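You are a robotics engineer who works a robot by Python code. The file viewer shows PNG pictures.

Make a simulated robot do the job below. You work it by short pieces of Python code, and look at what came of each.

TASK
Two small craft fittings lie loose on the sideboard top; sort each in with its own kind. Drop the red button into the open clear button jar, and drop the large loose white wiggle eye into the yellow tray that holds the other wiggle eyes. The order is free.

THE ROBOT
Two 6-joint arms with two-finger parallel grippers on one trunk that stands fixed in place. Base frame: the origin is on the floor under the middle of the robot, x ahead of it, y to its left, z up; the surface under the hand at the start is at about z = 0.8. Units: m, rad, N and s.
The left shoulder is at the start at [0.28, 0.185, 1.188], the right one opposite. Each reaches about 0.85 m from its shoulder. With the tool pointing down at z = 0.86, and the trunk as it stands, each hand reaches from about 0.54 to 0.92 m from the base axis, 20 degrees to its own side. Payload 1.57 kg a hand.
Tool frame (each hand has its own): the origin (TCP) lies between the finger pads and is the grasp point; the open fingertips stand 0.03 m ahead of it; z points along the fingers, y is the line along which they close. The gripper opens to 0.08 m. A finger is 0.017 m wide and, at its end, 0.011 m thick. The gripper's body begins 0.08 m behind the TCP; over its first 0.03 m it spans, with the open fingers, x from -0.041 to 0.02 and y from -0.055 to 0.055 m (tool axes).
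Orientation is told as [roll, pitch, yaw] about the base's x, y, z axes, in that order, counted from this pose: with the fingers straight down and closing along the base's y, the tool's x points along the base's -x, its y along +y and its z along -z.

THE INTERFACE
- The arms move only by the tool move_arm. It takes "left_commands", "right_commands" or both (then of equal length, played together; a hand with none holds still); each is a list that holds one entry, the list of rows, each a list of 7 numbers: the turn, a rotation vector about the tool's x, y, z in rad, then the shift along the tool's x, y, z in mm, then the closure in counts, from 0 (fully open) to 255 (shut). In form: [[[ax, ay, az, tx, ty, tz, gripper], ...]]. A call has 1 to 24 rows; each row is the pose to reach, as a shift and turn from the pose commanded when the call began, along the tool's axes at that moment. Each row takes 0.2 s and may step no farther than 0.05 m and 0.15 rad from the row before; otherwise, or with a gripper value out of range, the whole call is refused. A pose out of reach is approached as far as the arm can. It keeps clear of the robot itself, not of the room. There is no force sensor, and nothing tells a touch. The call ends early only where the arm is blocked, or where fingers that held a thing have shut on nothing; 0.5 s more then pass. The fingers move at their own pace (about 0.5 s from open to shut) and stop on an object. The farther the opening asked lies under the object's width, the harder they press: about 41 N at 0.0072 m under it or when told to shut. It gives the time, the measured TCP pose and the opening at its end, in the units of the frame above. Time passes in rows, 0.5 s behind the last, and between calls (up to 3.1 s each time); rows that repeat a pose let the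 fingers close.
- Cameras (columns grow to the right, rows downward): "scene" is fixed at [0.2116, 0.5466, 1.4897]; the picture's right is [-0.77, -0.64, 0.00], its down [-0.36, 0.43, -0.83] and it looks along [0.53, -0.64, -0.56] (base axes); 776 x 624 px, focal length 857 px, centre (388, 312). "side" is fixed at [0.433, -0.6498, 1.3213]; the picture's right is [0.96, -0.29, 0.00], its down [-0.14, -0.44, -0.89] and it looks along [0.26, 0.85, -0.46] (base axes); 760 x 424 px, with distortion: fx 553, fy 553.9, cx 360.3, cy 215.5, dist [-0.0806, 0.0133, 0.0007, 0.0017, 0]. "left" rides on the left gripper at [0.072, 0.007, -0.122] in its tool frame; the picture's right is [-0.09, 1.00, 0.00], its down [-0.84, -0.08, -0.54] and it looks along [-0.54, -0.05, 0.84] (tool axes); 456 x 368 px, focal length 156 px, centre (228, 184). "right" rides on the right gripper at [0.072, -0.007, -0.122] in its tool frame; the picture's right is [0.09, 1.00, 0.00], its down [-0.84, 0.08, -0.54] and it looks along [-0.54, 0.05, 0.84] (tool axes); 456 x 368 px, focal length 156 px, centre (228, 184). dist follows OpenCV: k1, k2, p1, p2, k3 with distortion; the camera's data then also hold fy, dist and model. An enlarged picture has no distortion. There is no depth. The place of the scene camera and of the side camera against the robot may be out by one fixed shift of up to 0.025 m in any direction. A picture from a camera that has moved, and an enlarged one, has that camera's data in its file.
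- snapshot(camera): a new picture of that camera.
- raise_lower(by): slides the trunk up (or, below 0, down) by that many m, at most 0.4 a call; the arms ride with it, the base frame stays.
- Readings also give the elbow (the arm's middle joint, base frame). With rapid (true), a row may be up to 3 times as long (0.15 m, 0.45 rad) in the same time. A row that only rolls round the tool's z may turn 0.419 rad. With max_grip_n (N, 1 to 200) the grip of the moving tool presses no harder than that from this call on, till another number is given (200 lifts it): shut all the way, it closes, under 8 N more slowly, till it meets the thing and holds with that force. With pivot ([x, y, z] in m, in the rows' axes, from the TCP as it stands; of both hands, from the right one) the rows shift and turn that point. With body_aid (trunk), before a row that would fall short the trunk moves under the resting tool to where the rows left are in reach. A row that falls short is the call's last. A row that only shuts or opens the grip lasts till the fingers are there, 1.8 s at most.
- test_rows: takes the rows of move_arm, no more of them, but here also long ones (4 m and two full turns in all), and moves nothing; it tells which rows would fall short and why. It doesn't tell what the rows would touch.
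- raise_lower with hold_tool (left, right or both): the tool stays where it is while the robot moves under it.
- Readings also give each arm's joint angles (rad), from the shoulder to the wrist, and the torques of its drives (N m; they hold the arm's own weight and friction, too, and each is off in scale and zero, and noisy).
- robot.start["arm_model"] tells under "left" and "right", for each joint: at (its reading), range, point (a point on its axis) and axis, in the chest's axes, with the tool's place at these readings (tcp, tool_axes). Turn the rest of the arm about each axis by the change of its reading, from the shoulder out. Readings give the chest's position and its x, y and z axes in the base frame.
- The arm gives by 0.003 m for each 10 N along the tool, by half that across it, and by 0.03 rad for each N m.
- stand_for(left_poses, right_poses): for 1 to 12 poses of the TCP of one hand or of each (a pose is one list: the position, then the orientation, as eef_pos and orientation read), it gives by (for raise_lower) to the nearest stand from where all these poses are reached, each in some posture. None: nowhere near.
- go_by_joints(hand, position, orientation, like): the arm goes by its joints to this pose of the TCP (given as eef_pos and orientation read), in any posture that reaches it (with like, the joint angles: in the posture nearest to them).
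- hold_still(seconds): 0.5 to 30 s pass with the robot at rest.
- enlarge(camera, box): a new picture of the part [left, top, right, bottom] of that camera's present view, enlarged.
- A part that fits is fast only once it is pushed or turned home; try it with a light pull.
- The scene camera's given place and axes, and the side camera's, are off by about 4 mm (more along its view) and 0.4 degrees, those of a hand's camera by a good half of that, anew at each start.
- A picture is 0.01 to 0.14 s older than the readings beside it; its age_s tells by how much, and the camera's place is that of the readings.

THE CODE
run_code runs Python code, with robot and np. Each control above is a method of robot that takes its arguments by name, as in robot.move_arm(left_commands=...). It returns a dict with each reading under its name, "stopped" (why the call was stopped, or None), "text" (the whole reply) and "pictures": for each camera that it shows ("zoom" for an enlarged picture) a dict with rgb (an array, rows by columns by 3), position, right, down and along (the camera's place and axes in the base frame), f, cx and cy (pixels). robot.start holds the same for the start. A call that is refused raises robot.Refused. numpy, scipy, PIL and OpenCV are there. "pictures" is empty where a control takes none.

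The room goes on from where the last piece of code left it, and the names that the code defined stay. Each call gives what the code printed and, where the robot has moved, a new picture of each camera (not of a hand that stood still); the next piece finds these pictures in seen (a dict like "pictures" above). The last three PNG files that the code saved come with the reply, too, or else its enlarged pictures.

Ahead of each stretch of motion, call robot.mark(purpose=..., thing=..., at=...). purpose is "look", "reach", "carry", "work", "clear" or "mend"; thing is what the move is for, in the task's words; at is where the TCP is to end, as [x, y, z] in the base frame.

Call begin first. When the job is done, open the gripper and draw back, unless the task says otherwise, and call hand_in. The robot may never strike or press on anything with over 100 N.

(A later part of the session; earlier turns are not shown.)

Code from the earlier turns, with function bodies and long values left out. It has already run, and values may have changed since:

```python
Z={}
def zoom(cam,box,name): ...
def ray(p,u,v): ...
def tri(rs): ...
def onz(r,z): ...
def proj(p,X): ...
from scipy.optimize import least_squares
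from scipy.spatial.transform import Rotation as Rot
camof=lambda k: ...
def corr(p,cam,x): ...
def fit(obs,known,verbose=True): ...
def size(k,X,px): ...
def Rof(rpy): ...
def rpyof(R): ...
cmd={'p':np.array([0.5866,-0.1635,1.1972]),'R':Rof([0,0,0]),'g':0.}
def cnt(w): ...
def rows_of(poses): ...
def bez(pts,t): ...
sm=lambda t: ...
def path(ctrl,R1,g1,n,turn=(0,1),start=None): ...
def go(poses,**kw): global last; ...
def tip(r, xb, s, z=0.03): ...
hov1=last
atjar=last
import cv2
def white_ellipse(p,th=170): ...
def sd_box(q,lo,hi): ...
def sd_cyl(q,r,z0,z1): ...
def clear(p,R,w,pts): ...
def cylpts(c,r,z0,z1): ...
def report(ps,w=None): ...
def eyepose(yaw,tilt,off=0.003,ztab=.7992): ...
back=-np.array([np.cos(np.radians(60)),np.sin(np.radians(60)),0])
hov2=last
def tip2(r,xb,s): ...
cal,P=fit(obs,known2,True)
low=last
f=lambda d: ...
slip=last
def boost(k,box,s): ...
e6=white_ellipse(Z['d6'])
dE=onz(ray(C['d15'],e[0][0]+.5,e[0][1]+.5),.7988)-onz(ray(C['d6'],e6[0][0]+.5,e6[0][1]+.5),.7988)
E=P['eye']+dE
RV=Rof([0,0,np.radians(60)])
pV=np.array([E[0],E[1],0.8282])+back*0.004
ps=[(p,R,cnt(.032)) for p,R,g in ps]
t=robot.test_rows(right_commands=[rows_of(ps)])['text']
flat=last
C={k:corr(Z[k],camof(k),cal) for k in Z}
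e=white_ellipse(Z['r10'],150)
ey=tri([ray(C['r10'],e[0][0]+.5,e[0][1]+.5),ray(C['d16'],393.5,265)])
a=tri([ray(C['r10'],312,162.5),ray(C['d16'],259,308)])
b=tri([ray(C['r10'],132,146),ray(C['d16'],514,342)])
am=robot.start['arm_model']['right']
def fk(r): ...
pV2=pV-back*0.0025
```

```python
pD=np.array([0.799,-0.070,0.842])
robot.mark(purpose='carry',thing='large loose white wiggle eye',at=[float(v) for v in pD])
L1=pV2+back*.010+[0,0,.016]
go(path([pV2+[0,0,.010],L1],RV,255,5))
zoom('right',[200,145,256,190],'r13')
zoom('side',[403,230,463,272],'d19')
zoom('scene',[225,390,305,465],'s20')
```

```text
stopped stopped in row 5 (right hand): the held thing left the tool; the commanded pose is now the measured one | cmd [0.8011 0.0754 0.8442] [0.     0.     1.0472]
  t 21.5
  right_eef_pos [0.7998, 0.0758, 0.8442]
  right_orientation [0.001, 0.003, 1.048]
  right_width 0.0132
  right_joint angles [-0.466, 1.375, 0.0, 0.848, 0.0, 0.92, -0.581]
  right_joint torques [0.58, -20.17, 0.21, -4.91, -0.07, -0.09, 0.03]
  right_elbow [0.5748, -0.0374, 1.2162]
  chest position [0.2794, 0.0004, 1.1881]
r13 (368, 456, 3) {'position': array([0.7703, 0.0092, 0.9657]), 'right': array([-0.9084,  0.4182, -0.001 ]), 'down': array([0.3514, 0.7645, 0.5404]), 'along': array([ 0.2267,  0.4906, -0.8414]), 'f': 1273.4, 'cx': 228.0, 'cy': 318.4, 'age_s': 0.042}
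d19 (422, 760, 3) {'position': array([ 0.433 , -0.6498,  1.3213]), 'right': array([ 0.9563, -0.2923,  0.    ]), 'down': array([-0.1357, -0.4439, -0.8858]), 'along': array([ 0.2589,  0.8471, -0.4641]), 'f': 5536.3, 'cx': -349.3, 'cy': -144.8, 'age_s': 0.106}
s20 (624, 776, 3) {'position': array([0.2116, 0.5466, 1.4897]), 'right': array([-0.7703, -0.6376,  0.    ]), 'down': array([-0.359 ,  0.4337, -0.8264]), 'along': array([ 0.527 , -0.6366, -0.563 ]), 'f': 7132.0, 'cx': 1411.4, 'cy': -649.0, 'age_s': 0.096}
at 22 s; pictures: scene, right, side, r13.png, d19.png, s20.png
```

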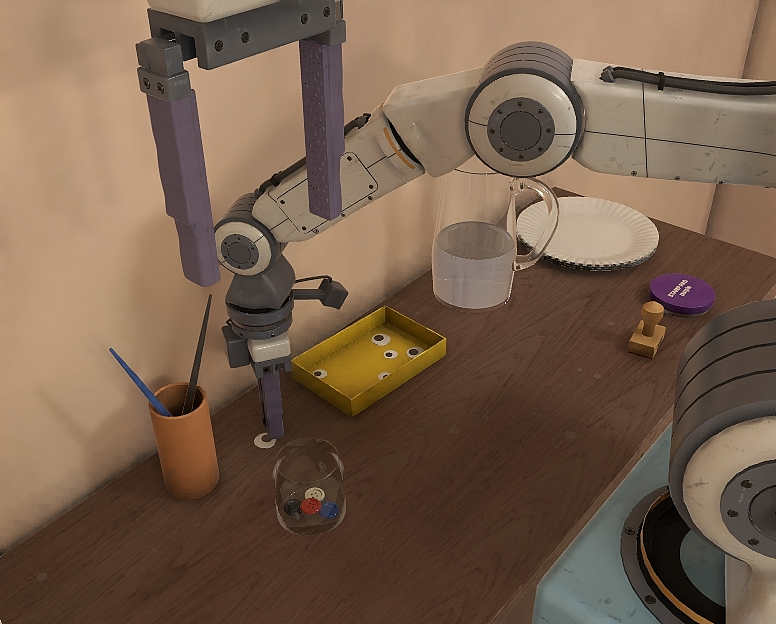

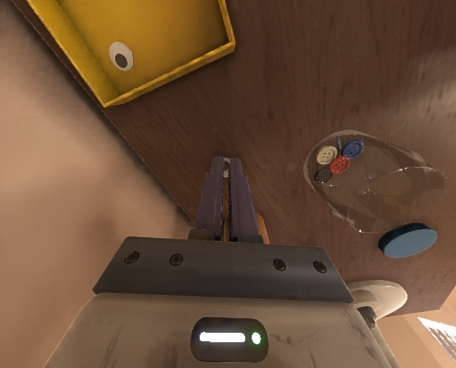

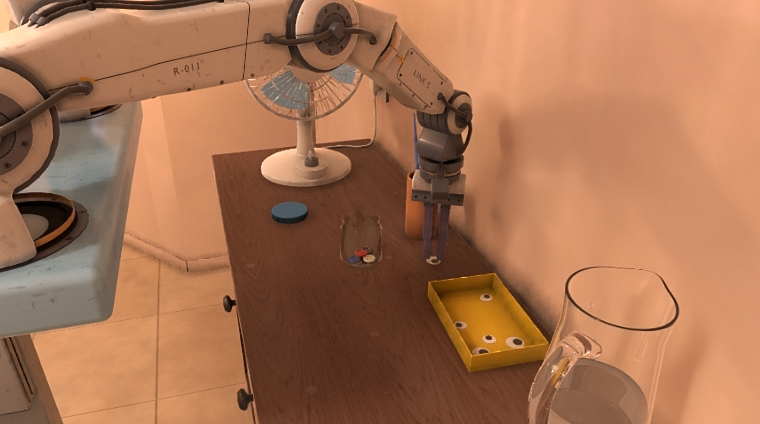

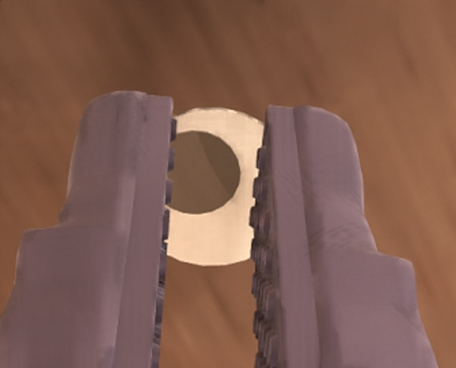

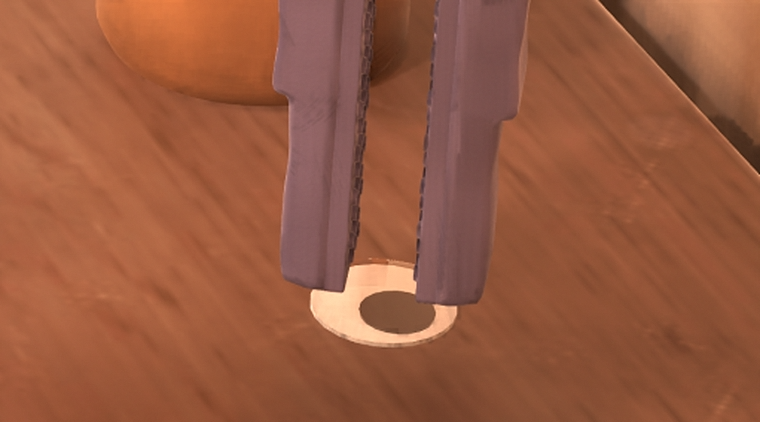

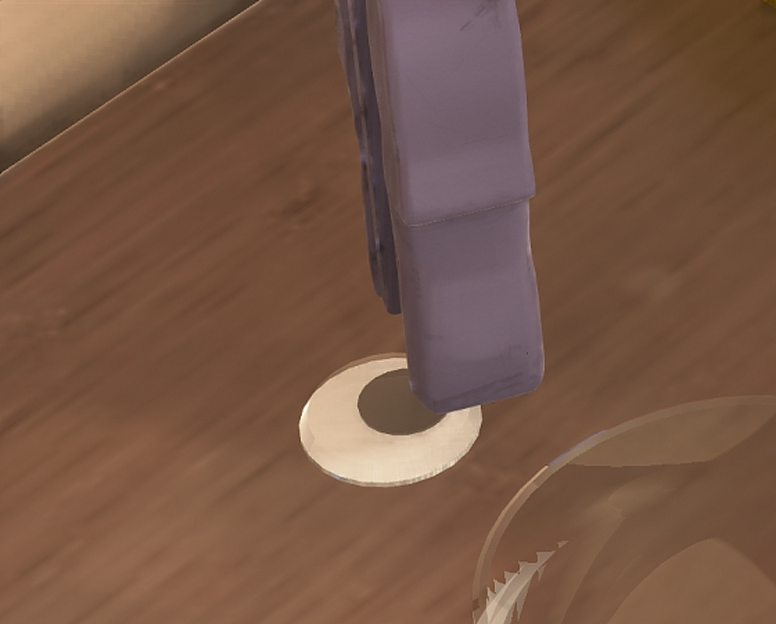

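```python
slip2=last
print(fk(slip2),slip2['right_eef_pos'])
zoom('scene',[180,210,330,400],'s21')
r=robot.snapshot(camera='side');sd_now=r['pictures']['side']
print(r['text'][:600])
print(flat['pictures'].keys())
def shift(a,b,box,rng=80):
    A=cv2.cvtColor(a,cv2.COLOR_RGB2GRAY).astype(np.float32);Bm=cv2.cvtColor(b,cv2.COLOR_RGB2GRAY).astype(np.float32)
    l,t,r_,bt=box;l0,t0=max(l-rng,0),max(t-rng,0)
    m=cv2.matchTemplate(Bm[t0:bt+rng,l0:r_+rng],A[t:bt,l:r_],cv2.TM_CCOEFF_NORMED)
    y,x=np.unravel_index(m.argmax(),m.shape)
    px=(m[y,x-1]-m[y,x+1])/(2*(m[y,x-1]-2*m[y,x]+m[y,x+1]));py=(m[y-1,x]-m[y+1,x])/(2*(m[y-1,x]-2*m[y,x]+m[y+1,x]))
    return np.array([x+px+l0-l,y+py+t0-t]),float(m.max())
def rel_to_flat(sz,sd):
    a,qa=shift(Z['s17']['rgb'],sz['rgb'],(360,480,485,590));b,qb=shift(flat['pictures']['side']['rgb'],sd['rgb'],(416,178,462,208),25)
    cs=corr(Z['s17'],'scene',cal);cd=corr(flat['pictures']['side'],'side',cal);p=np.array(flat['right_eef_pos'])
    Xa=p+RV@[0,.05,-.095];Xb=p+RV@[.02,0,-.095]
    f=lambda d:np.r_[(proj(cs,Xa+d)-proj(cs,Xa)-a)/.3,(proj(cd,Xb+d)-proj(cd,Xb)-b)/.2]
    s=least_squares(f,np.zeros(3),x_scale=.001);print(a,qa,b,qb,s.fun);return s.x
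print('hand rel. to resting on the top',rel_to_flat(Z['s21'],sd_now))
print('closing shift px',shift(Z['s17']['rgb'],Z['s19']['rgb'],(360,480,485,590)))
zoom('side',[403,230,463,272],'d20')
zoom('scene',[225,390,305,465],'s22')
```

```text
(array([0.7993, 0.0768, 0.8436]), array([0.0007, 0.0012, 1.0469])) [0.7998, 0.0758, 0.8442]
s21 (624, 776, 3) {'position': array([0.2116, 0.5466, 1.4897]), 'right': array([-0.7703, -0.6376,  0.    ]), 'down': array([-0.359 ,  0.4337, -0.8264]), 'along': array([ 0.527 , -0.6366, -0.563 ]), 'f': 2815.3, 'cx': 824.8, 'cy': 335.0, 'age_s': 0.096}
taken
dict_keys([])
Traceback (most recent call last):
  File "code28", line 21, in <module>
    print('hand rel. to resting on the top',rel_to_flat(Z['s21'],sd_now))
                                            ~~~~~~~~~~~^^^^^^^^^^^^^^^^^
  File "code28", line 16, in rel_to_flat
    a,qa=shift(Z['s17']['rgb'],sz['rgb'],(360,480,485,590));b,qb=shift(flat['pictures']['side']['rgb'],sd['rgb'],(416,178,462,208),25)
                                                                       ~~~~~~~~~~~~~~~~^^^^^^^^
KeyError: 'side'
at 22 s; pictures: s21.png
```

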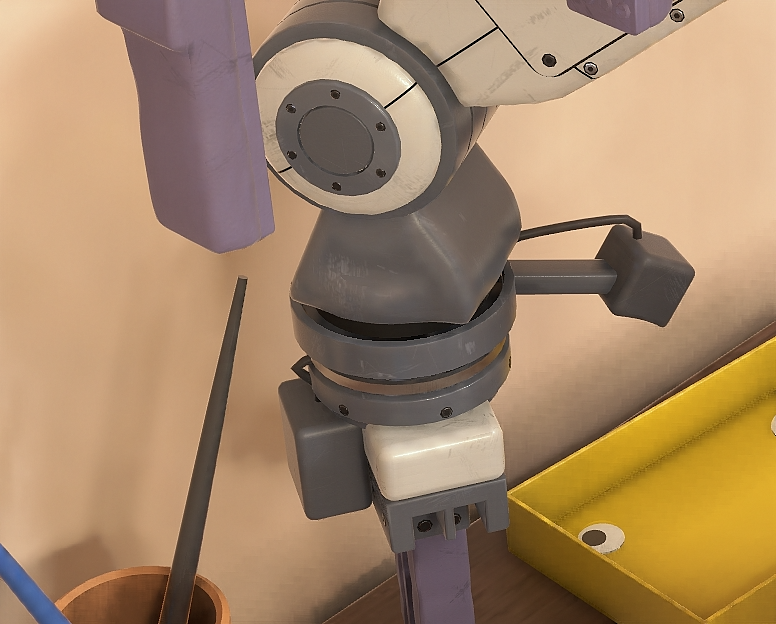

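```python
def rel_to_flat(sk,dk,mid):
    C={k:corr(Z[k],camof(k),cal) for k in Z}
    a,qa=shift(Z['s17']['rgb'],Z[sk]['rgb'],(355,470,490,560));p=np.array(flat['right_eef_pos'])
    Xa=p+RV@[0,.05,-.10];Xb=p+RV@[.0083,0,.03]
    f=lambda d:np.r_[(proj(C['s17'],Xa+d)-proj(C['s17'],Xa)-a)/C['s17']['f'],(proj(C[dk],Xb+d)-mid)/C[dk]['f']-(proj(C['d16'],Xb)-(386.5,325))/C['d16']['f']]*1e3
    s=least_squares(f,np.zeros(3),x_scale=.001);print(a,qa,s.fun);return s.x
dnow=rel_to_flat('s21','d19',(380,297.5));print('now',dnow*1000)
print('after closing',rel_to_flat('s19','d18',((290+482)/2,(293+318)/2))*1000)
C={k:corr(Z[k],camof(k),cal) for k in Z}
dE2=onz(ray(C['s20'],391,422),.7988)-onz(ray(C['s15'],384,419),.7988);print('eye moved',dE2)
print(np.array(flat['right_eef_pos'])+dnow)
```

```text
[ 15.1059 -36.0103] 0.9815961718559265 [ 0.0035  0.0043  0.0041 -0.0043]
now [-3.7083 -4.358  13.3959]
[-12.1352   3.6928] 0.9836297631263733 [-0.0807 -0.0966 -0.0935  0.0979]
after closing [1.4945 3.8208 0.2382]
eye moved [-0.0012 -0.0002  0.    ]
[0.8007 0.0761 0.8445]
at 22 s; pictures: none, as the robot has not moved
```

```python
cmd['p']=np.array([0.8001,0.0762,0.8441]);cmd['R']=Rof([0.0008,0.002,1.0474])
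E=E+dE2
pW=np.array([E[0],E[1],0.8441-0.0134-0.0008])+back*0.002
ps=path([pW+back*.001+[0,0,.012],pW],RV,cnt(.031),6,turn=(0,.9))
ps=[(p,R,cnt(.031)) for p,R,g in ps]
report(ps)
robot.mark(purpose='mend',thing='large loose white wiggle eye',at=[float(v) for v in pW])
flat3=go(ps)
zoom('scene',[180,210,330,400],'s23')
zoom('right',[200,145,256,190],'r14')
zoom('side',[408,240,458,272],'d21')
```

```text
[0.8008 0.0772 0.8437] {'brush': 0.01, 'cup': 0.026, 'jar': 0.055, 'wall': 0.027, 'tray': 0.069}
[0.8022 0.0795 0.8419] {'brush': 0.007, 'cup': 0.023, 'jar': 0.056, 'wall': 0.025, 'tray': 0.071}
[0.8035 0.0817 0.8384] {'brush': 0.005, 'cup': 0.02, 'jar': 0.053, 'wall': 0.024, 'tray': 0.072}
[0.8043 0.0828 0.8344] {'brush': 0.004, 'cup': 0.019, 'jar': 0.05, 'wall': 0.023, 'tray': 0.073}
[0.8046 0.0833 0.8312] {'brush': 0.003, 'cup': 0.018, 'jar': 0.048, 'wall': 0.023, 'tray': 0.073}
[0.8046 0.0834 0.8299] {'brush': 0.003, 'cup': 0.018, 'jar': 0.047, 'wall': 0.023, 'tray': 0.073}
stopped None | cmd [0.8046 0.0834 0.8299] [0.     0.     1.0472]
  t 23.6
  right_eef_pos [0.8053, 0.0842, 0.8318]
  right_orientation [0.001, 0.003, 1.048]
  right_width 0.0309
  right_joint angles [-0.473, 1.447, 0.0, 0.737, 0.0, 0.96, -0.574]
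  right_joint torques [0.07, -18.85, 0.23, -4.48, 0.01, -0.22, 0.07]
  right_elbow [0.5727, -0.0361, 1.1973]
  chest position [0.2793, 0.0003, 1.1882]
s23 (624, 776, 3) {'position': array([0.2116, 0.5466, 1.4897]), 'right': array([-0.7703, -0.6376,  0.    ]), 'down': array([-0.359 ,  0.4337, -0.8264]), 'along': array([ 0.527 , -0.6366, -0.563 ]), 'f': 2815.3, 'cx': 824.8, 'cy': 335.0, 'age_s': 0.064}
r14 (368, 456, 3) {'position': array([0.7728, 0.0172, 0.9527]), 'right': array([-0.9082,  0.4185,  0.0009]), 'down': array([0.3522, 0.7631, 0.5419]), 'along': array([ 0.226 ,  0.4925, -0.8405]), 'f': 1273.4, 'cx': 228.0, 'cy': 318.4, 'age_s': 0.043}
d21 (422, 760, 3) {'position': array([ 0.433 , -0.6498,  1.3213]), 'right': array([ 0.9563, -0.2923,  0.    ]), 'down': array([-0.1357, -0.4439, -0.8858]), 'along': array([ 0.2589,  0.8471, -0.4641]), 'f': 7258.7, 'cx': -576.1, 'cy': -320.9, 'age_s': 0.074}
at 24 s; pictures: scene, right, side, s23.png, r14.png, d21.png
```

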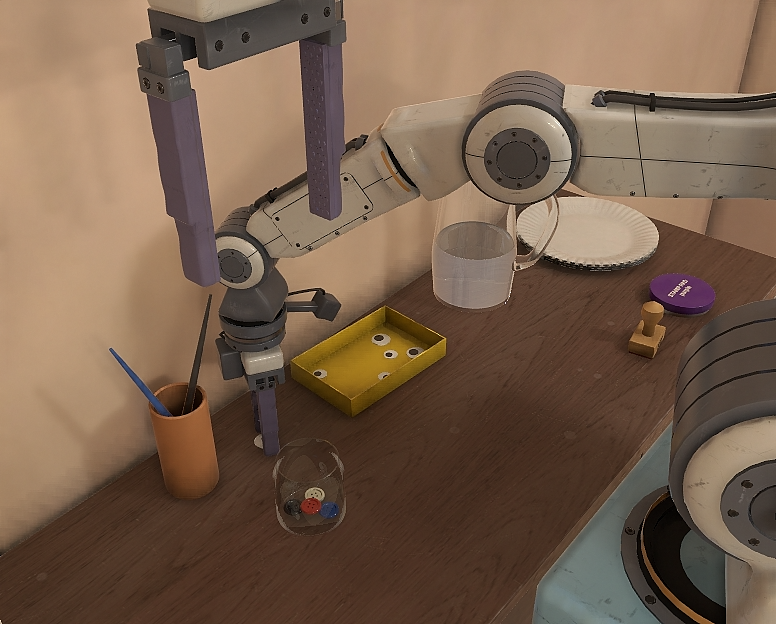

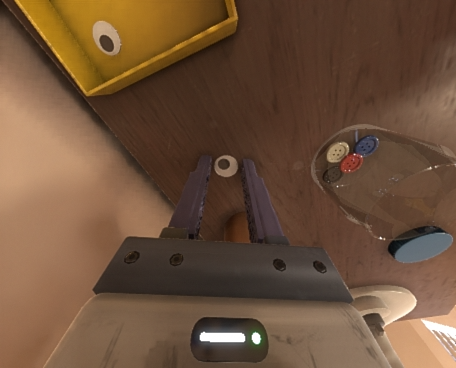

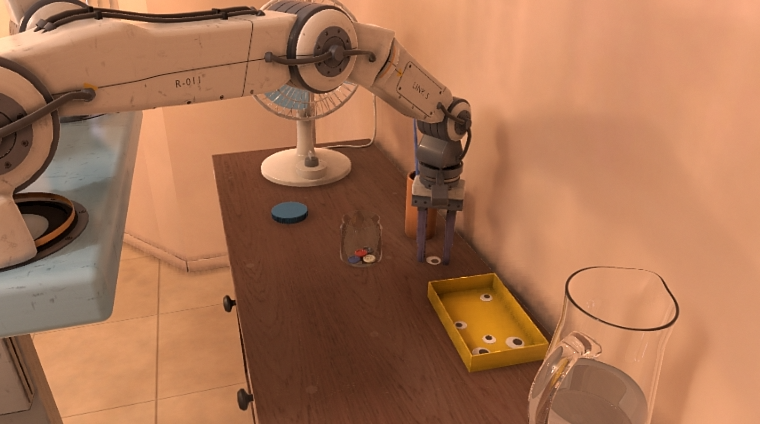

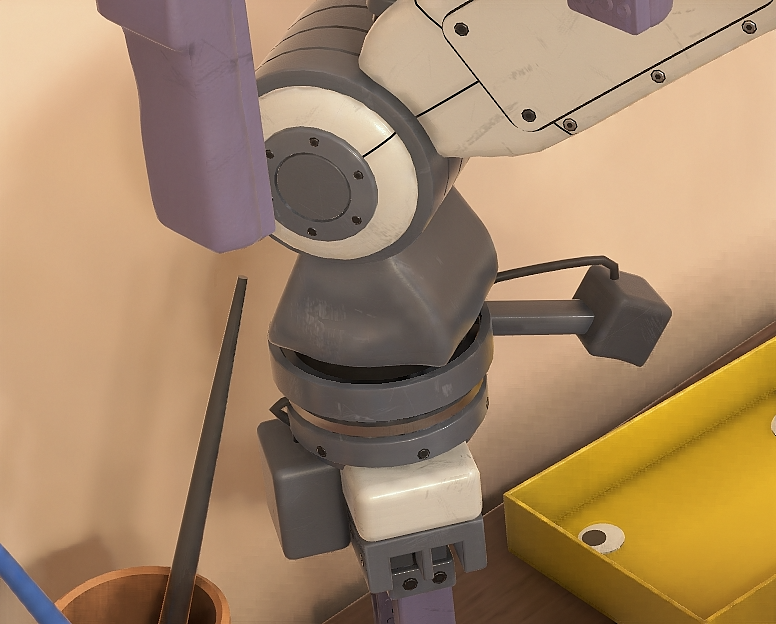

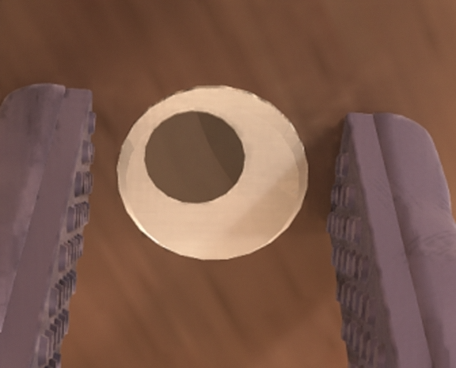

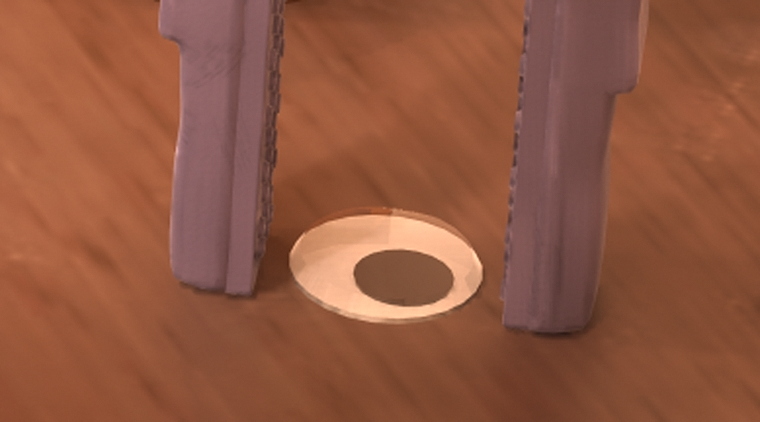

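```python
print('rel flat',rel_to_flat('s23','d21',((253+504)/2,(297+328)/2))*1000)
cl3=go([(pW,RV,255)],max_grip_n=1)
zoom('scene',[180,210,330,400],'s24')
zoom('right',[200,145,256,190],'r15')
zoom('side',[408,240,458,272],'d22')
def gap(k,ref='r14',w0=30.9):
    a,_=shift(Z[ref]['rgb'],Z[k]['rgb'],(40,75,92,135));b,_=shift(Z[ref]['rgb'],Z[k]['rgb'],(345,100,400,160))
    return w0-(a[0]-b[0])/0.996/1273.4*162.4
print('gap',gap('r15'),gap('r12'),gap('r11'))
```

```text
[-7.3093  4.6657] 0.9849730134010315 [-0.0353 -0.0422 -0.0409  0.0427]
rel flat [ 0.1592  3.0129 -0.0251]
stopped None | cmd [0.8046 0.0834 0.8299] [0.     0.     1.0472]
  t 24.3
  right_eef_pos [0.8054, 0.0843, 0.8318]
  right_orientation [0.001, 0.001, 1.048]
  right_width 0.0239
  right_joint angles [-0.473, 1.447, 0.0, 0.735, 0.0, 0.96, -0.574]
  right_joint torques [-0.03, -18.45, 0.28, -4.82, -0.06, -0.22, 0.05]
  right_elbow [0.5736, -0.0362, 1.1932]
  chest position [0.2793, 0.0003, 1.1881]
s24 (624, 776, 3) {'position': array([0.2116, 0.5466, 1.4897]), 'right': array([-0.7703, -0.6376,  0.    ]), 'down': array([-0.359 ,  0.4337, -0.8264]), 'along': array([ 0.527 , -0.6366, -0.563 ]), 'f': 2815.3, 'cx': 824.8, 'cy': 335.0, 'age_s': 0.082}
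r15 (368, 456, 3) {'position': array([0.7729, 0.0173, 0.9527]), 'right': array([-0.9082,  0.4185,  0.0009]), 'down': array([0.3521, 0.763 , 0.5421]), 'along': array([ 0.2262,  0.4927, -0.8403]), 'f': 1273.4, 'cx': 228.0, 'cy': 318.4, 'age_s': 0.027}
d22 (422, 760, 3) {'position': array([ 0.433 , -0.6498,  1.3213]), 'right': array([ 0.9563, -0.2923,  0.    ]), 'down': array([-0.1357, -0.4439, -0.8858]), 'along': array([ 0.2589,  0.8471, -0.4641]), 'f': 7258.7, 'cx': -576.1, 'cy': -320.9, 'age_s': 0.091}
gap 23.95633792977569 23.06889984423551 31.415591140455415
at 24 s; pictures: scene, right, side, s24.png, r15.png, d22.png
```

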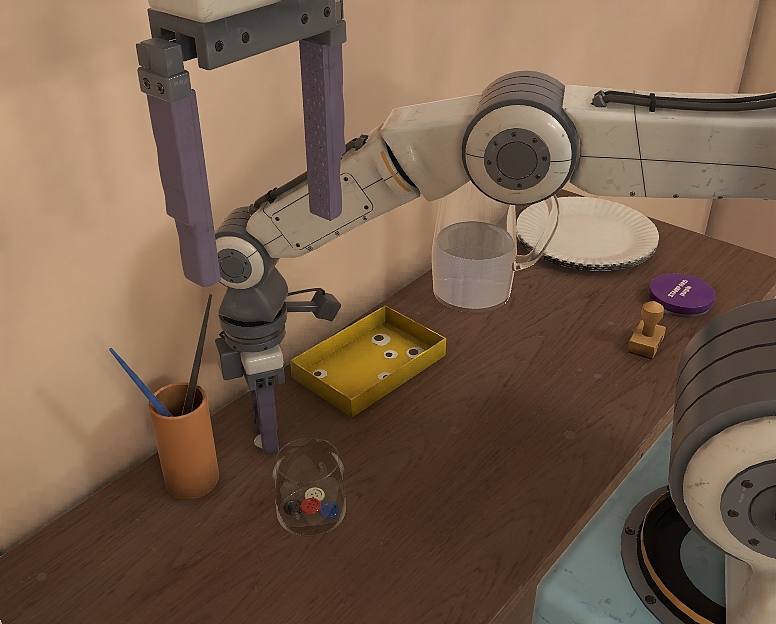

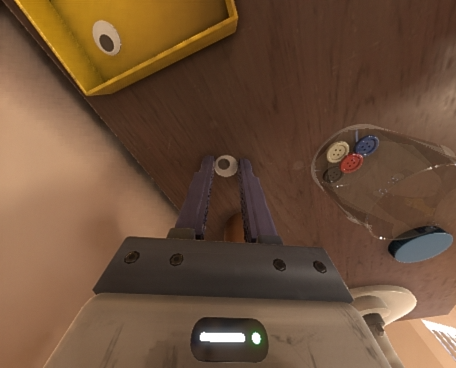

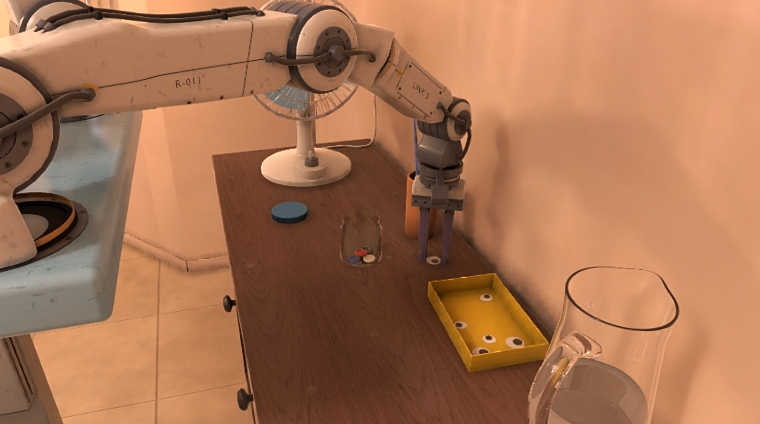

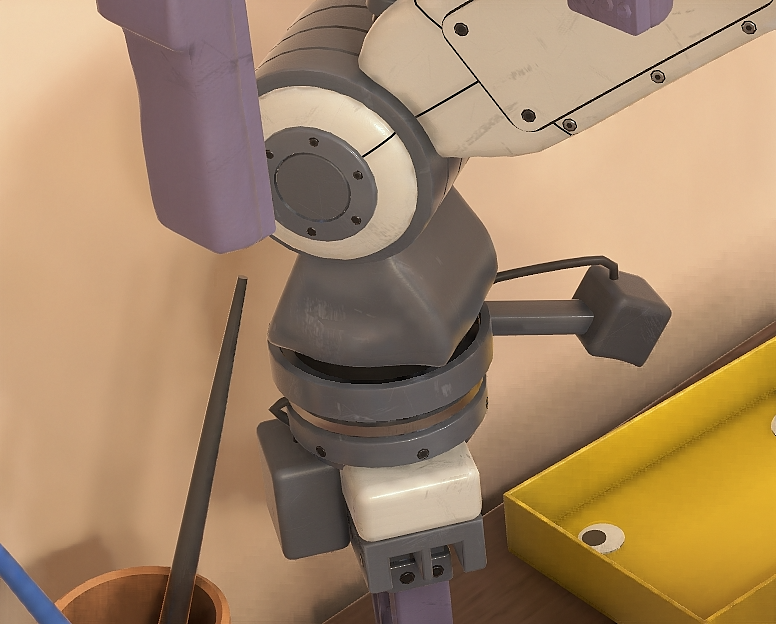

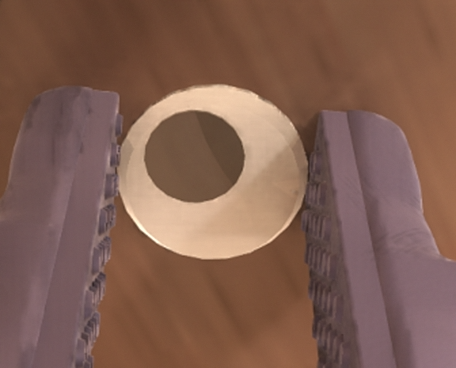

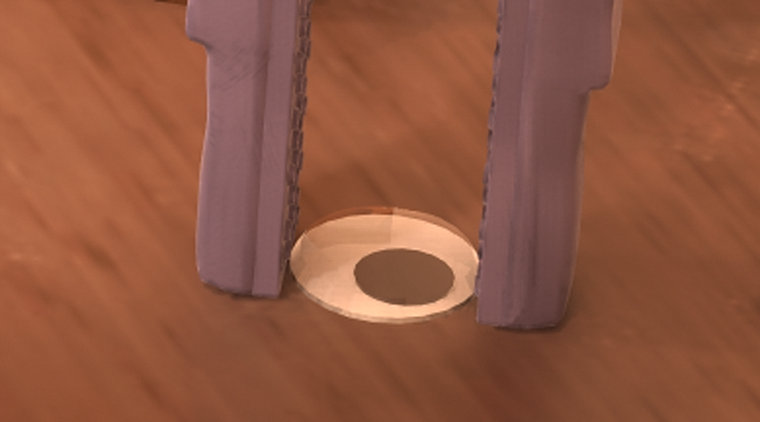

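```python
zoom('right',[200,145,256,190],'r16');print('gap now',gap('r16'))
print('hand shift',shift(Z['s23']['rgb'],Z['s24']['rgb'],(355,470,480,555)))
robot.mark(purpose='carry',thing='large loose white wiggle eye',at=[float(v) for v in pD])
ps=[(pW+back*b+[0,0,h],RV,255) for h,b in((.0007,0),(.0015,0),(.0026,0),(.0045,.001),(.007,.003))]
up3=go(ps)
zoom('right',[200,145,256,190],'r17')
zoom('side',[408,240,458,272],'d23')
zoom('scene',[225,390,305,465],'s25')
```

```text
r16 (368, 456, 3) {'position': array([0.7729, 0.0173, 0.9527]), 'right': array([-0.9082,  0.4185,  0.0009]), 'down': array([0.3521, 0.763 , 0.5421]), 'along': array([ 0.2262,  0.4927, -0.8403]), 'f': 1273.4, 'cx': 228.0, 'cy': 318.4, 'age_s': 0.027}
gap now 23.95468216516219
hand shift (array([-0.4445, -0.0058]), 0.993295431137085)
stopped stopped in row 5 (right hand): the held thing left the tool; the commanded pose is now the measured one | cmd [0.8031 0.0808 0.8369] [0.     0.     1.0472]
  t 26.3
  right_eef_pos [0.8028, 0.0808, 0.8348]
  right_orientation [0.001, 0.001, 1.048]
  right_width 0.006
  right_joint angles [-0.471, 1.414, 0.0, 0.789, -0.002, 0.939, -0.576]
  right_joint torques [0.46, -19.47, 0.33, -5.4, -0.09, 0.02, 0.03]
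  right_elbow [0.5754, -0.035, 1.2031]
  chest position [0.2794, 0.0004, 1.1881]
r17 (368, 456, 3) {'position': array([0.7718, 0.0153, 0.9575]), 'right': array([-0.9079,  0.4192,  0.0001]), 'down': array([0.3525, 0.7634, 0.5412]), 'along': array([ 0.2267,  0.4914, -0.8409]), 'f': 1273.4, 'cx': 228.0, 'cy': 318.4, 'age_s': 0.025}
d23 (422, 760, 3) {'position': array([ 0.433 , -0.6498,  1.3213]), 'right': array([ 0.9563, -0.2923,  0.    ]), 'down': array([-0.1357, -0.4439, -0.8858]), 'along': array([ 0.2589,  0.8471, -0.4641]), 'f': 7258.7, 'cx': -576.1, 'cy': -320.9, 'age_s': 0.089}
s25 (624, 776, 3) {'position': array([0.2116, 0.5466, 1.4897]), 'right': array([-0.7703, -0.6376,  0.    ]), 'down': array([-0.359 ,  0.4337, -0.8264]), 'along': array([ 0.527 , -0.6366, -0.563 ]), 'f': 7132.0, 'cx': 1411.4, 'cy': -649.0, 'age_s': 0.08}
at 26 s; pictures: scene, right, side, r17.png, d23.png, s25.png
```

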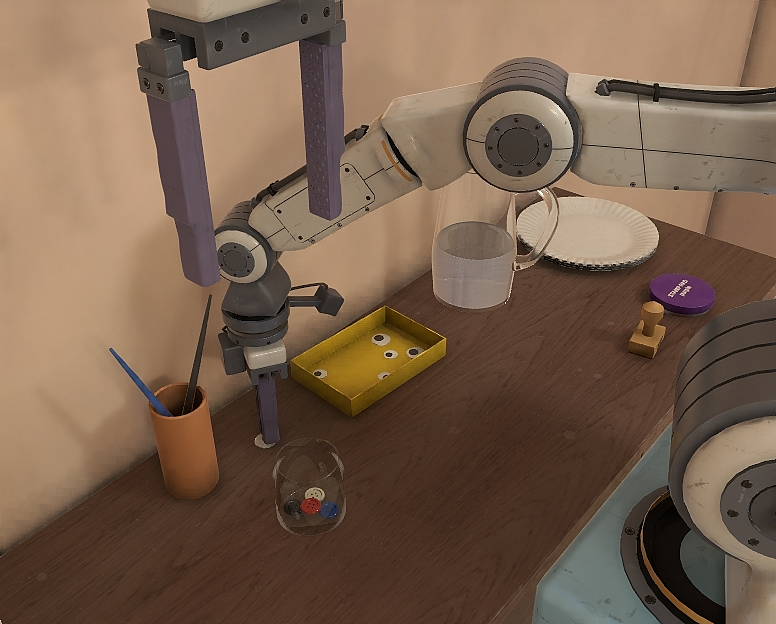

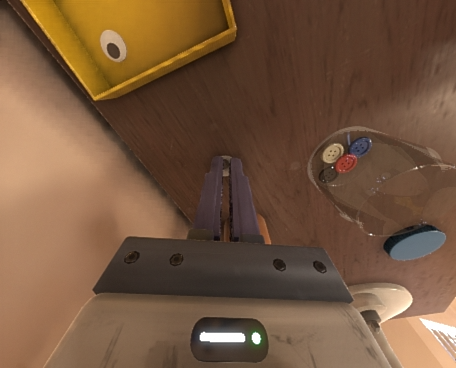

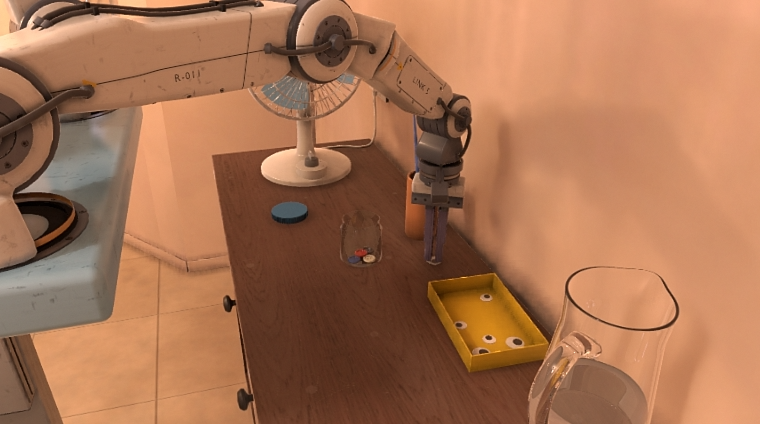

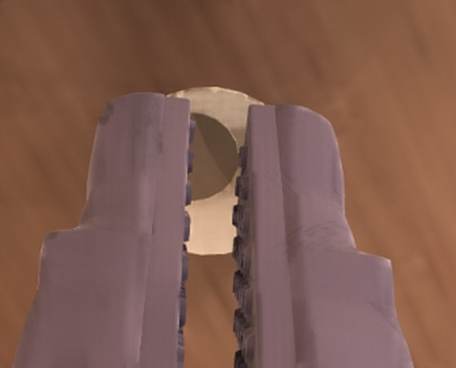

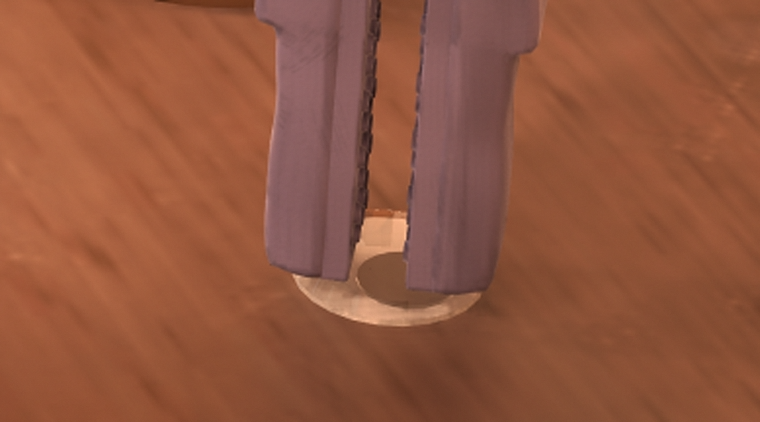

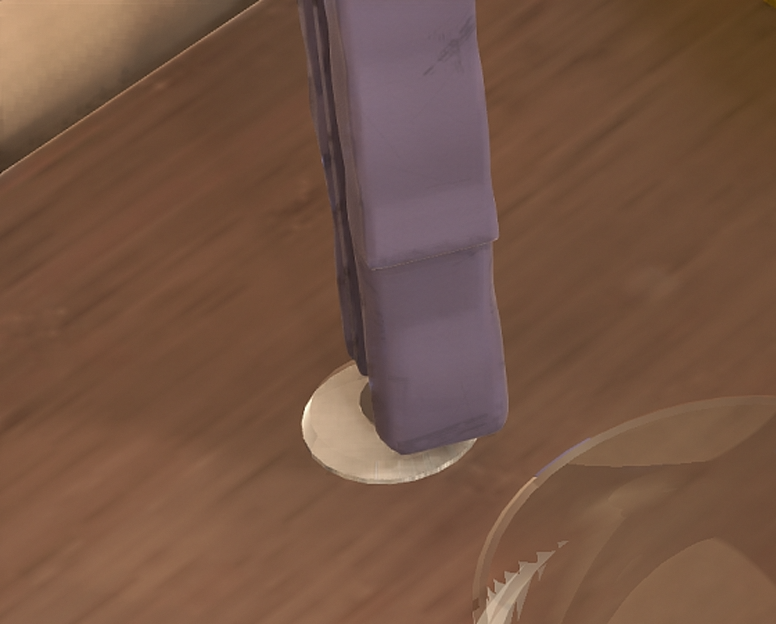

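```python
slip3=last
zoom('scene',[180,210,330,400],'s26')
d3=rel_to_flat('s26','d23',((348+409)/2,(281+288)/2));print('now',d3*1000,fk(slip3))
zoom('scene',[470,400,720,624],'s27')
zoom('side',[100,200,330,424],'d24')
zoom('left',[80,30,250,150],'l2')
```

```text
s26 (624, 776, 3) {'position': array([0.2116, 0.5466, 1.4897]), 'right': array([-0.7703, -0.6376,  0.    ]), 'down': array([-0.359 ,  0.4337, -0.8264]), 'along': array([ 0.527 , -0.6366, -0.563 ]), 'f': 2815.3, 'cx': 824.8, 'cy': 335.0, 'age_s': 0.08}
[  2.0247 -12.6312] 0.9775515794754028 [-0.1559 -0.187  -0.18    0.1889]
now [-1.6305  0.1999  6.1568] (array([0.8017, 0.0809, 0.8358]), array([-0.0012,  0.0012,  1.0481]))
s27 (624, 776, 3) {'position': array([0.2116, 0.5466, 1.4897]), 'right': array([-0.7703, -0.6376,  0.    ]), 'down': array([-0.359 ,  0.4337, -0.8264]), 'along': array([ 0.527 , -0.6366, -0.563 ]), 'f': 2388.0, 'cx': -188.6, 'cy': -245.1, 'age_s': 0.08}
d24 (422, 760, 3) {'position': array([ 0.433 , -0.6498,  1.3213]), 'right': array([ 0.9563, -0.2923,  0.    ]), 'down': array([-0.1357, -0.4439, -0.8858]), 'along': array([ 0.2589,  0.8471, -0.4641]), 'f': 1011.6, 'cx': 653.5, 'cy': 29.0, 'age_s': 0.089}
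l2 (368, 456, 3) {'position': array([0.4647, 0.2934, 1.3985]), 'right': array([ 0.0924,  0.9958, -0.0008]), 'down': array([ 0.8369, -0.0773,  0.5419]), 'along': array([ 0.5396, -0.0508, -0.8404]), 'f': 419.5, 'cx': 397.0, 'cy': 436.1, 'age_s': 0.027}
at 26 s; pictures: s27.png, d24.png, l2.png
```

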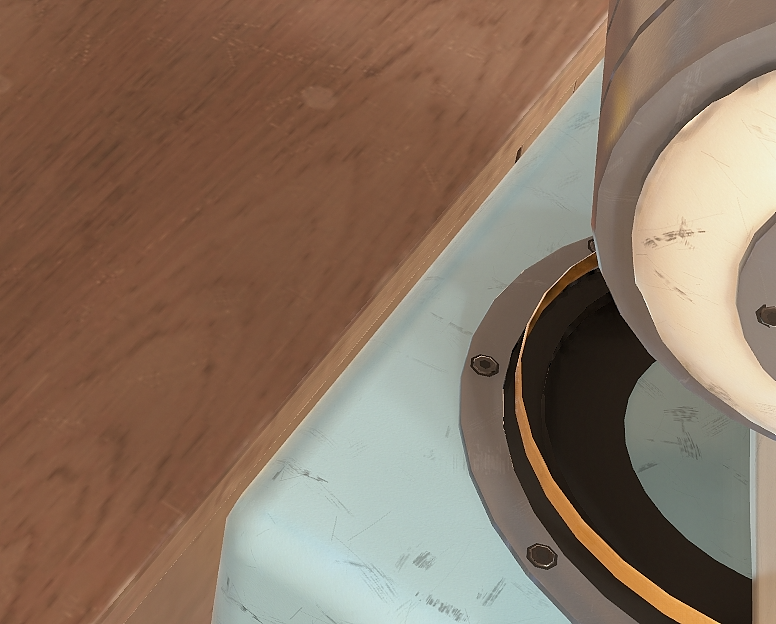

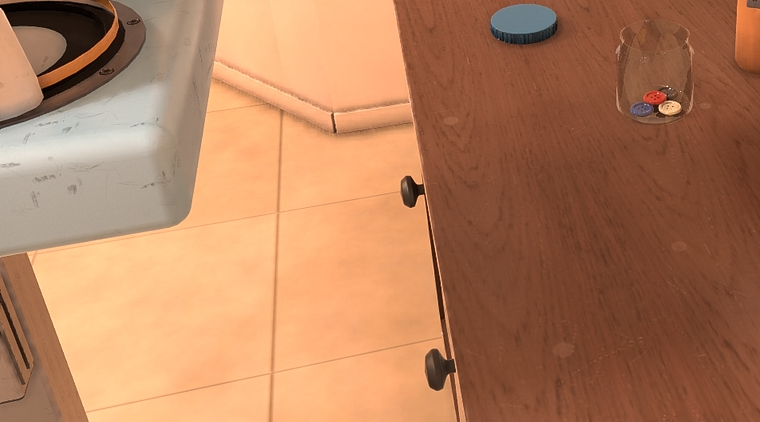

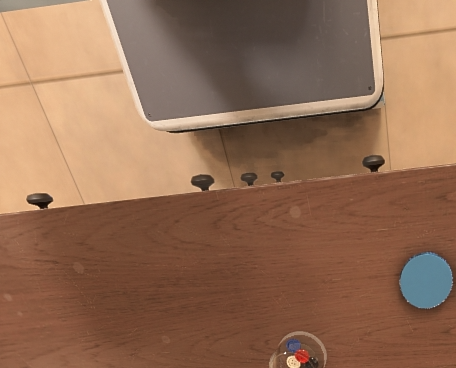

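```python
C={k:corr(Z[k],camof(k),cal) for k in Z}
ZT=.7985
for k,uv in(('d24',(394,0)),('d24',(427,200)),('d24',(466,421)),('l2',(0,214)),('l2',(455,164)),('l2',(230,189)),('s27',(95,622)),('s27',(605,17))):
    print(k,onz(ray(C[k],*uv),ZT))
print('knob',tri([ray(C['d24'],436,369),ray(C['l2'],39,200)]),tri([ray(C['d24'],409,191),ray(C['l2'],203,180)]))
print('stains',tri([ray(C['d24'],563,350),ray(C['l2'],79,268),ray(C['s27'],318,98)]),tri([ray(C['d24'],451,121),ray(C['l2'],295,212)]))
for z in(1.07,1.088): print('shelf',onz(ray(C['s27'],228,518),z),onz(ray(C['s27'],600,65),z),onz(ray(C['d24'],195,150),z))
o,d=ray(C['d24'],187,218)
for y in(-.26,-.29): print('shelf low corner',o+d*(y-o[1])/d[1])
o,d=ray(C['d24'],88,420)
for y in(-.1,0,.1): print('column',o+d*(y-o[1])/d[1])
cmd['p']=np.array([0.8024,0.0808,0.8362]);cmd['R']=Rof([0,0.001,1.0478])
def Rlean(phi,yaw=90): return Rof([0,0,np.radians(yaw)])@Rot.from_rotvec([np.radians(phi),0,0]).as_matrix()
print(Rlean(20))
for y in(0.05,-0.03,-0.1,-0.185):
    for phi in(0,12,20,27):
        R=Rlean(phi);p=np.array([.49,y,.80])-R[:,2]*.03
        r=robot.stand_for(right_poses=[[*map(float,p),*map(float,rpyof(R))]])
        print(y,phi,r['text'][:160])
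```

```text
d24 [0.4705 0.4335 0.7985]
d24 [0.4683 0.0477 0.7985]
d24 [ 0.4684 -0.1861  0.7985]
l2 [ 0.4702 -0.213   0.7985]
l2 [0.47   0.3622 0.7985]
l2 [0.4703 0.0856 0.7985]
s27 [0.4699 0.1221 0.7985]
s27 [ 0.471  -0.2703  0.7985]
knob (array([ 0.4576, -0.1477,  0.8086]), [0.0025, 0.0025]) (array([0.4567, 0.0576, 0.8033]), [0.0015, 0.0015])
stains (array([ 0.5405, -0.1457,  0.7987]), [0.0011, 0.0009, 0.0002]) (array([0.502 , 0.1599, 0.7991]), [0.0004, 0.0004])
shelf [0.3666 0.2561 1.07  ] [0.3674 0.0766 1.07  ] [ 0.37  -0.256  1.07 ]
shelf [0.3606 0.2692 1.088 ] [0.3613 0.0976 1.088 ] [ 0.3759 -0.2849  1.088 ]
shelf low corner [ 0.3611 -0.26    1.0395]
shelf low corner [ 0.3681 -0.29    1.0608]
column [ 0.2359 -0.1     0.7827]
column [0.1965 0.     0.6855]
column [0.1571 0.1    0.5883]
[[-0.     -0.9397  0.342 ]
 [-1.      0.     -0.    ]
 [ 0.     -0.342  -0.9397]]
0.05 0 by: 0.0
0.05 12 by: 0.0
0.05 20 by: -0.1
0.05 27 by: -0.2
-0.03 0 by: 0.0
-0.03 12 by: 0.0
-0.03 20 by: 0.1
-0.03 27 by: 0.1
-0.1 0 by: 0.0
-0.1 12 by: 0.1
-0.1 20 by: 0.1
-0.1 27 by: 0.1
-0.185 0 by: 0.0
-0.185 12 by: 0.1
-0.185 20 by: 0.1
-0.185 27 by: 0.1
at 26 s; pictures: scene, side
```

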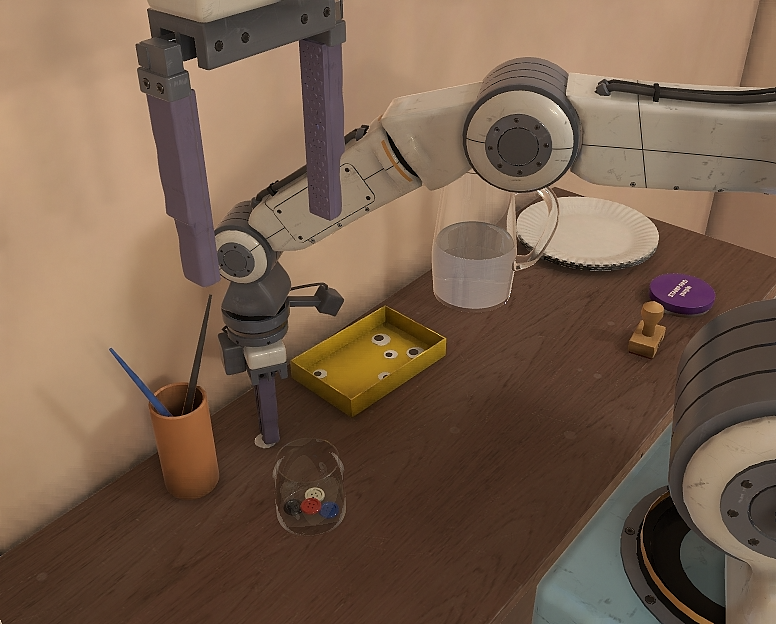

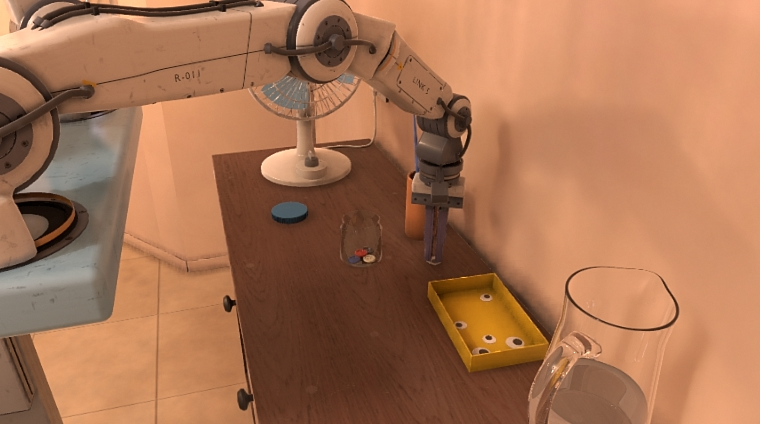

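```python
zoom('side',[408,240,458,272],'d25')
zoom('scene',[225,390,305,465],'s28')
zoom('right',[200,145,256,190],'r18')
a,_=shift(Z['d16']['rgb'],Z['d25']['rgb'],(165,10,290,150),150);b,_=shift(Z['d16']['rgb'],Z['d25']['rgb'],(520,40,665,180),150)
print(a,b,(a+b)/2)
print(rel_to_flat('s26','d25',np.array([386.5,325])+(a+b)/2)*1000)
```

```text
d25 (422, 760, 3) {'position': array([ 0.433 , -0.6498,  1.3213]), 'right': array([ 0.9563, -0.2923,  0.    ]), 'down': array([-0.1357, -0.4439, -0.8858]), 'along': array([ 0.2589,  0.8471, -0.4641]), 'f': 7258.7, 'cx': -576.1, 'cy': -320.9, 'age_s': 0.089}
s28 (624, 776, 3) {'position': array([0.2116, 0.5466, 1.4897]), 'right': array([-0.7703, -0.6376,  0.    ]), 'down': array([-0.359 ,  0.4337, -0.8264]), 'along': array([ 0.527 , -0.6366, -0.563 ]), 'f': 7132.0, 'cx': 1411.4, 'cy': -649.0, 'age_s': 0.08}
r18 (368, 456, 3) {'position': array([0.7718, 0.0153, 0.9575]), 'right': array([-0.9079,  0.4192,  0.0001]), 'down': array([0.3525, 0.7634, 0.5412]), 'along': array([ 0.2267,  0.4914, -0.8409]), 'f': 1273.4, 'cx': 228.0, 'cy': 318.4, 'age_s': 0.025}
[86.4641 29.4202] [-111.6243  -33.2642] [-12.5801  -1.922 ]
[  2.0247 -12.6312] 0.9775515794754028 [ 1.2148  1.452   1.3978 -1.4613]
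[-1.2113 -1.5085  3.0764]
at 26 s; pictures: d25.png, s28.png, r18.png
```

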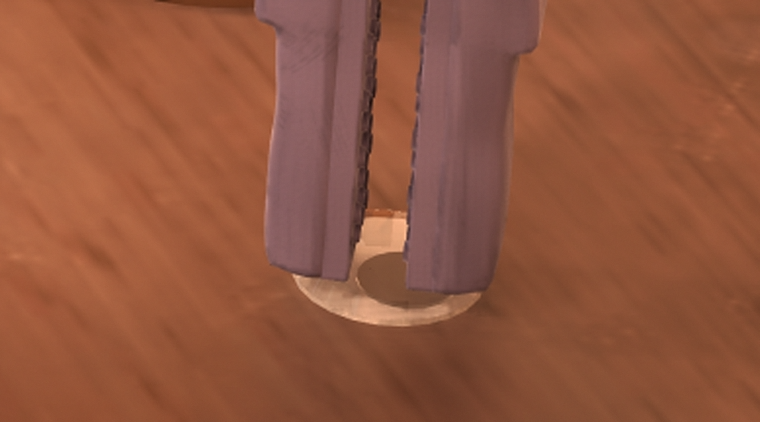

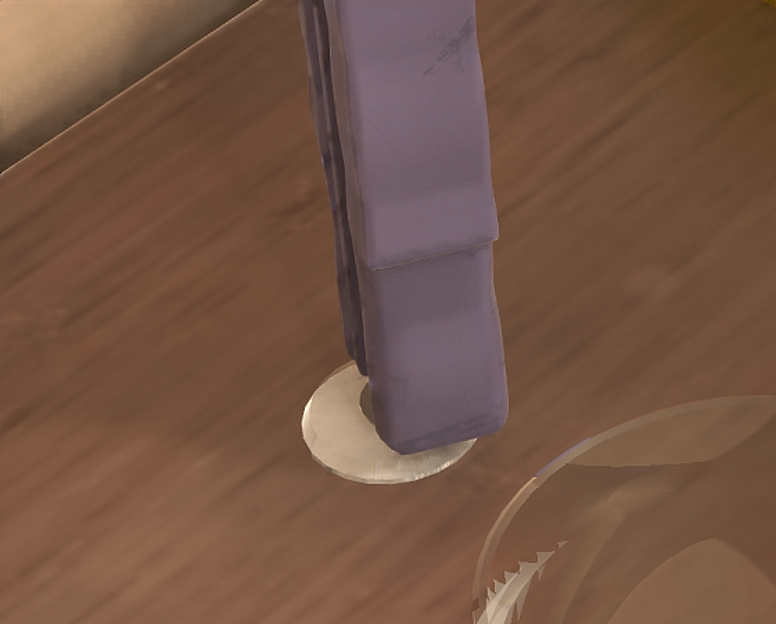

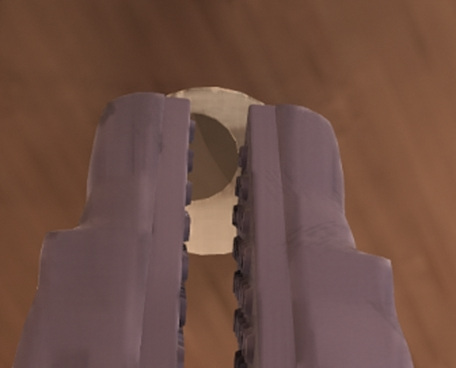

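```python
cmd['p']=np.array([0.8026,0.0808,0.8357])
ctrl=[[0.8058,0.084,0.8314],[0.765,0.083,0.8312],[0.62,-0.07,0.8305],[0.50,-0.07,0.8302]]
TT=np.linspace(0,1,600);BB=np.array([bez(ctrl,t) for t in TT]);LL=np.r_[0,np.cumsum(np.linalg.norm(np.diff(BB,axis=0),axis=1))]
TG=np.gradient(BB,axis=0);YAW=np.arctan2(-TG[:,1],-TG[:,0])+np.pi/2
gC=cnt(.030)
def dragpose(s):
    return (np.array([np.interp(s,LL,BB[:,i]) for i in range(3)]),Rof([0,0,np.interp(s,LL,YAW)]),gC)
S0=dragpose(0)[0]
ps=[]
for a,h in((.1,0),(.3,0),(.55,.25),(.8,.75),(1,1)):
    p=cmd['p']+(S0-cmd['p'])*min(1,a*1.4);p[2]=cmd['p'][2]+(S0[2]-cmd['p'][2])*h
    ps.append((p,Rof([0,0,1.0478+(YAW[0]-1.0478)*a]),gC))
ps+=[dragpose(0.11*sm(i/10)) for i in range(1,11)]
report(ps);print(LL[-1],np.degrees([rpyof(R)[2] for p,R,g in ps]))
t=robot.test_rows(right_commands=[rows_of(ps)])['text'];print(t)
if 'every row' in t:
    robot.mark(purpose='work',thing='large loose white wiggle eye',at=[0.475,-0.07,0.83])
    dr1=go(ps,max_grip_n=6)
    zoom('right',[200,145,256,190],'r19')
    def side_at(X,name,w=30):
        u,v=proj(corr(robot.start['pictures']['side'],'side',cal),X)
        return zoom('side',[int(u-w),int(v-w*.6),int(u+w),int(v+w*.5)],name)
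    side_at(cmd['p']-[0,0,.03],'d26')
```

```text
[0.803  0.0812 0.8357] {'brush': 0.006, 'cup': 0.023, 'jar': 0.052, 'wall': 0.024, 'tray': 0.073}
[0.8039 0.0821 0.8357] {'brush': 0.005, 'cup': 0.024, 'jar': 0.052, 'wall': 0.023, 'tray': 0.077}
[0.8051 0.0833 0.8346] {'brush': 0.003, 'cup': 0.024, 'jar': 0.051, 'wall': 0.022, 'tray': 0.082}
[0.8058 0.084  0.8325] {'brush': 0.002, 'cup': 0.023, 'jar': 0.048, 'wall': 0.023, 'tray': 0.086}
[0.8058 0.084  0.8314] {'brush': 0.002, 'cup': 0.022, 'jar': 0.047, 'wall': 0.024, 'tray': 0.084}
[0.8027 0.0837 0.8314] {'brush': 0.004, 'cup': 0.019, 'jar': 0.047, 'wall': 0.025, 'tray': 0.079}
[0.7947 0.0813 0.8313] {'brush': 0.009, 'cup': 0.019, 'jar': 0.047, 'wall': 0.031, 'tray': 0.071}
[0.7837 0.0759 0.8313] {'brush': 0.012, 'cup': 0.029, 'jar': 0.041, 'wall': 0.032, 'tray': 0.062}
[0.7708 0.0682 0.8312] {'brush': 0.024, 'cup': 0.036, 'jar': 0.039, 'wall': 0.04, 'tray': 0.053}
[0.7573 0.0592 0.8312] {'brush': 0.04, 'cup': 0.047, 'jar': 0.039, 'wall': 0.052, 'tray': 0.047}
[0.7439 0.0499 0.8311] {'brush': 0.055, 'cup': 0.061, 'jar': 0.039, 'wall': 0.064, 'tray': 0.045}
[0.7317 0.0412 0.8311] {'brush': 0.07, 'cup': 0.075, 'jar': 0.039, 'wall': 0.076, 'tray': 0.045}
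[0.7217 0.0341 0.831 ] {'brush': 0.082, 'cup': 0.086, 'jar': 0.039, 'wall': 0.086, 'tray': 0.045}
[0.7149 0.0292 0.831 ] {'brush': 0.091, 'cup': 0.094, 'jar': 0.039, 'wall': 0.093, 'tray': 0.045}
[0.7124 0.0274 0.831 ] {'brush': 0.094, 'cup': 0.097, 'jar': 0.039, 'wall': 0.095, 'tray': 0.045}
0.3471380874067508 [ 63.2063  69.5498  77.4793  85.4087  91.7522  99.9435 111.7873 118.8154
 122.4963 124.3736 125.2508 125.5616 125.5769 125.4901 125.4407]
every row is in reach
Traceback (most recent call last):
  File "code36", line 19, in <module>
    dr1=go(ps,max_grip_n=6)
  File "code9", line 26, in go
    last=robot.move_arm(right_commands=[rows_of(poses)],**kw)
Refused: row 7 steps farther than a row can; nothing moved
at 26 s; pictures: scene, side
```

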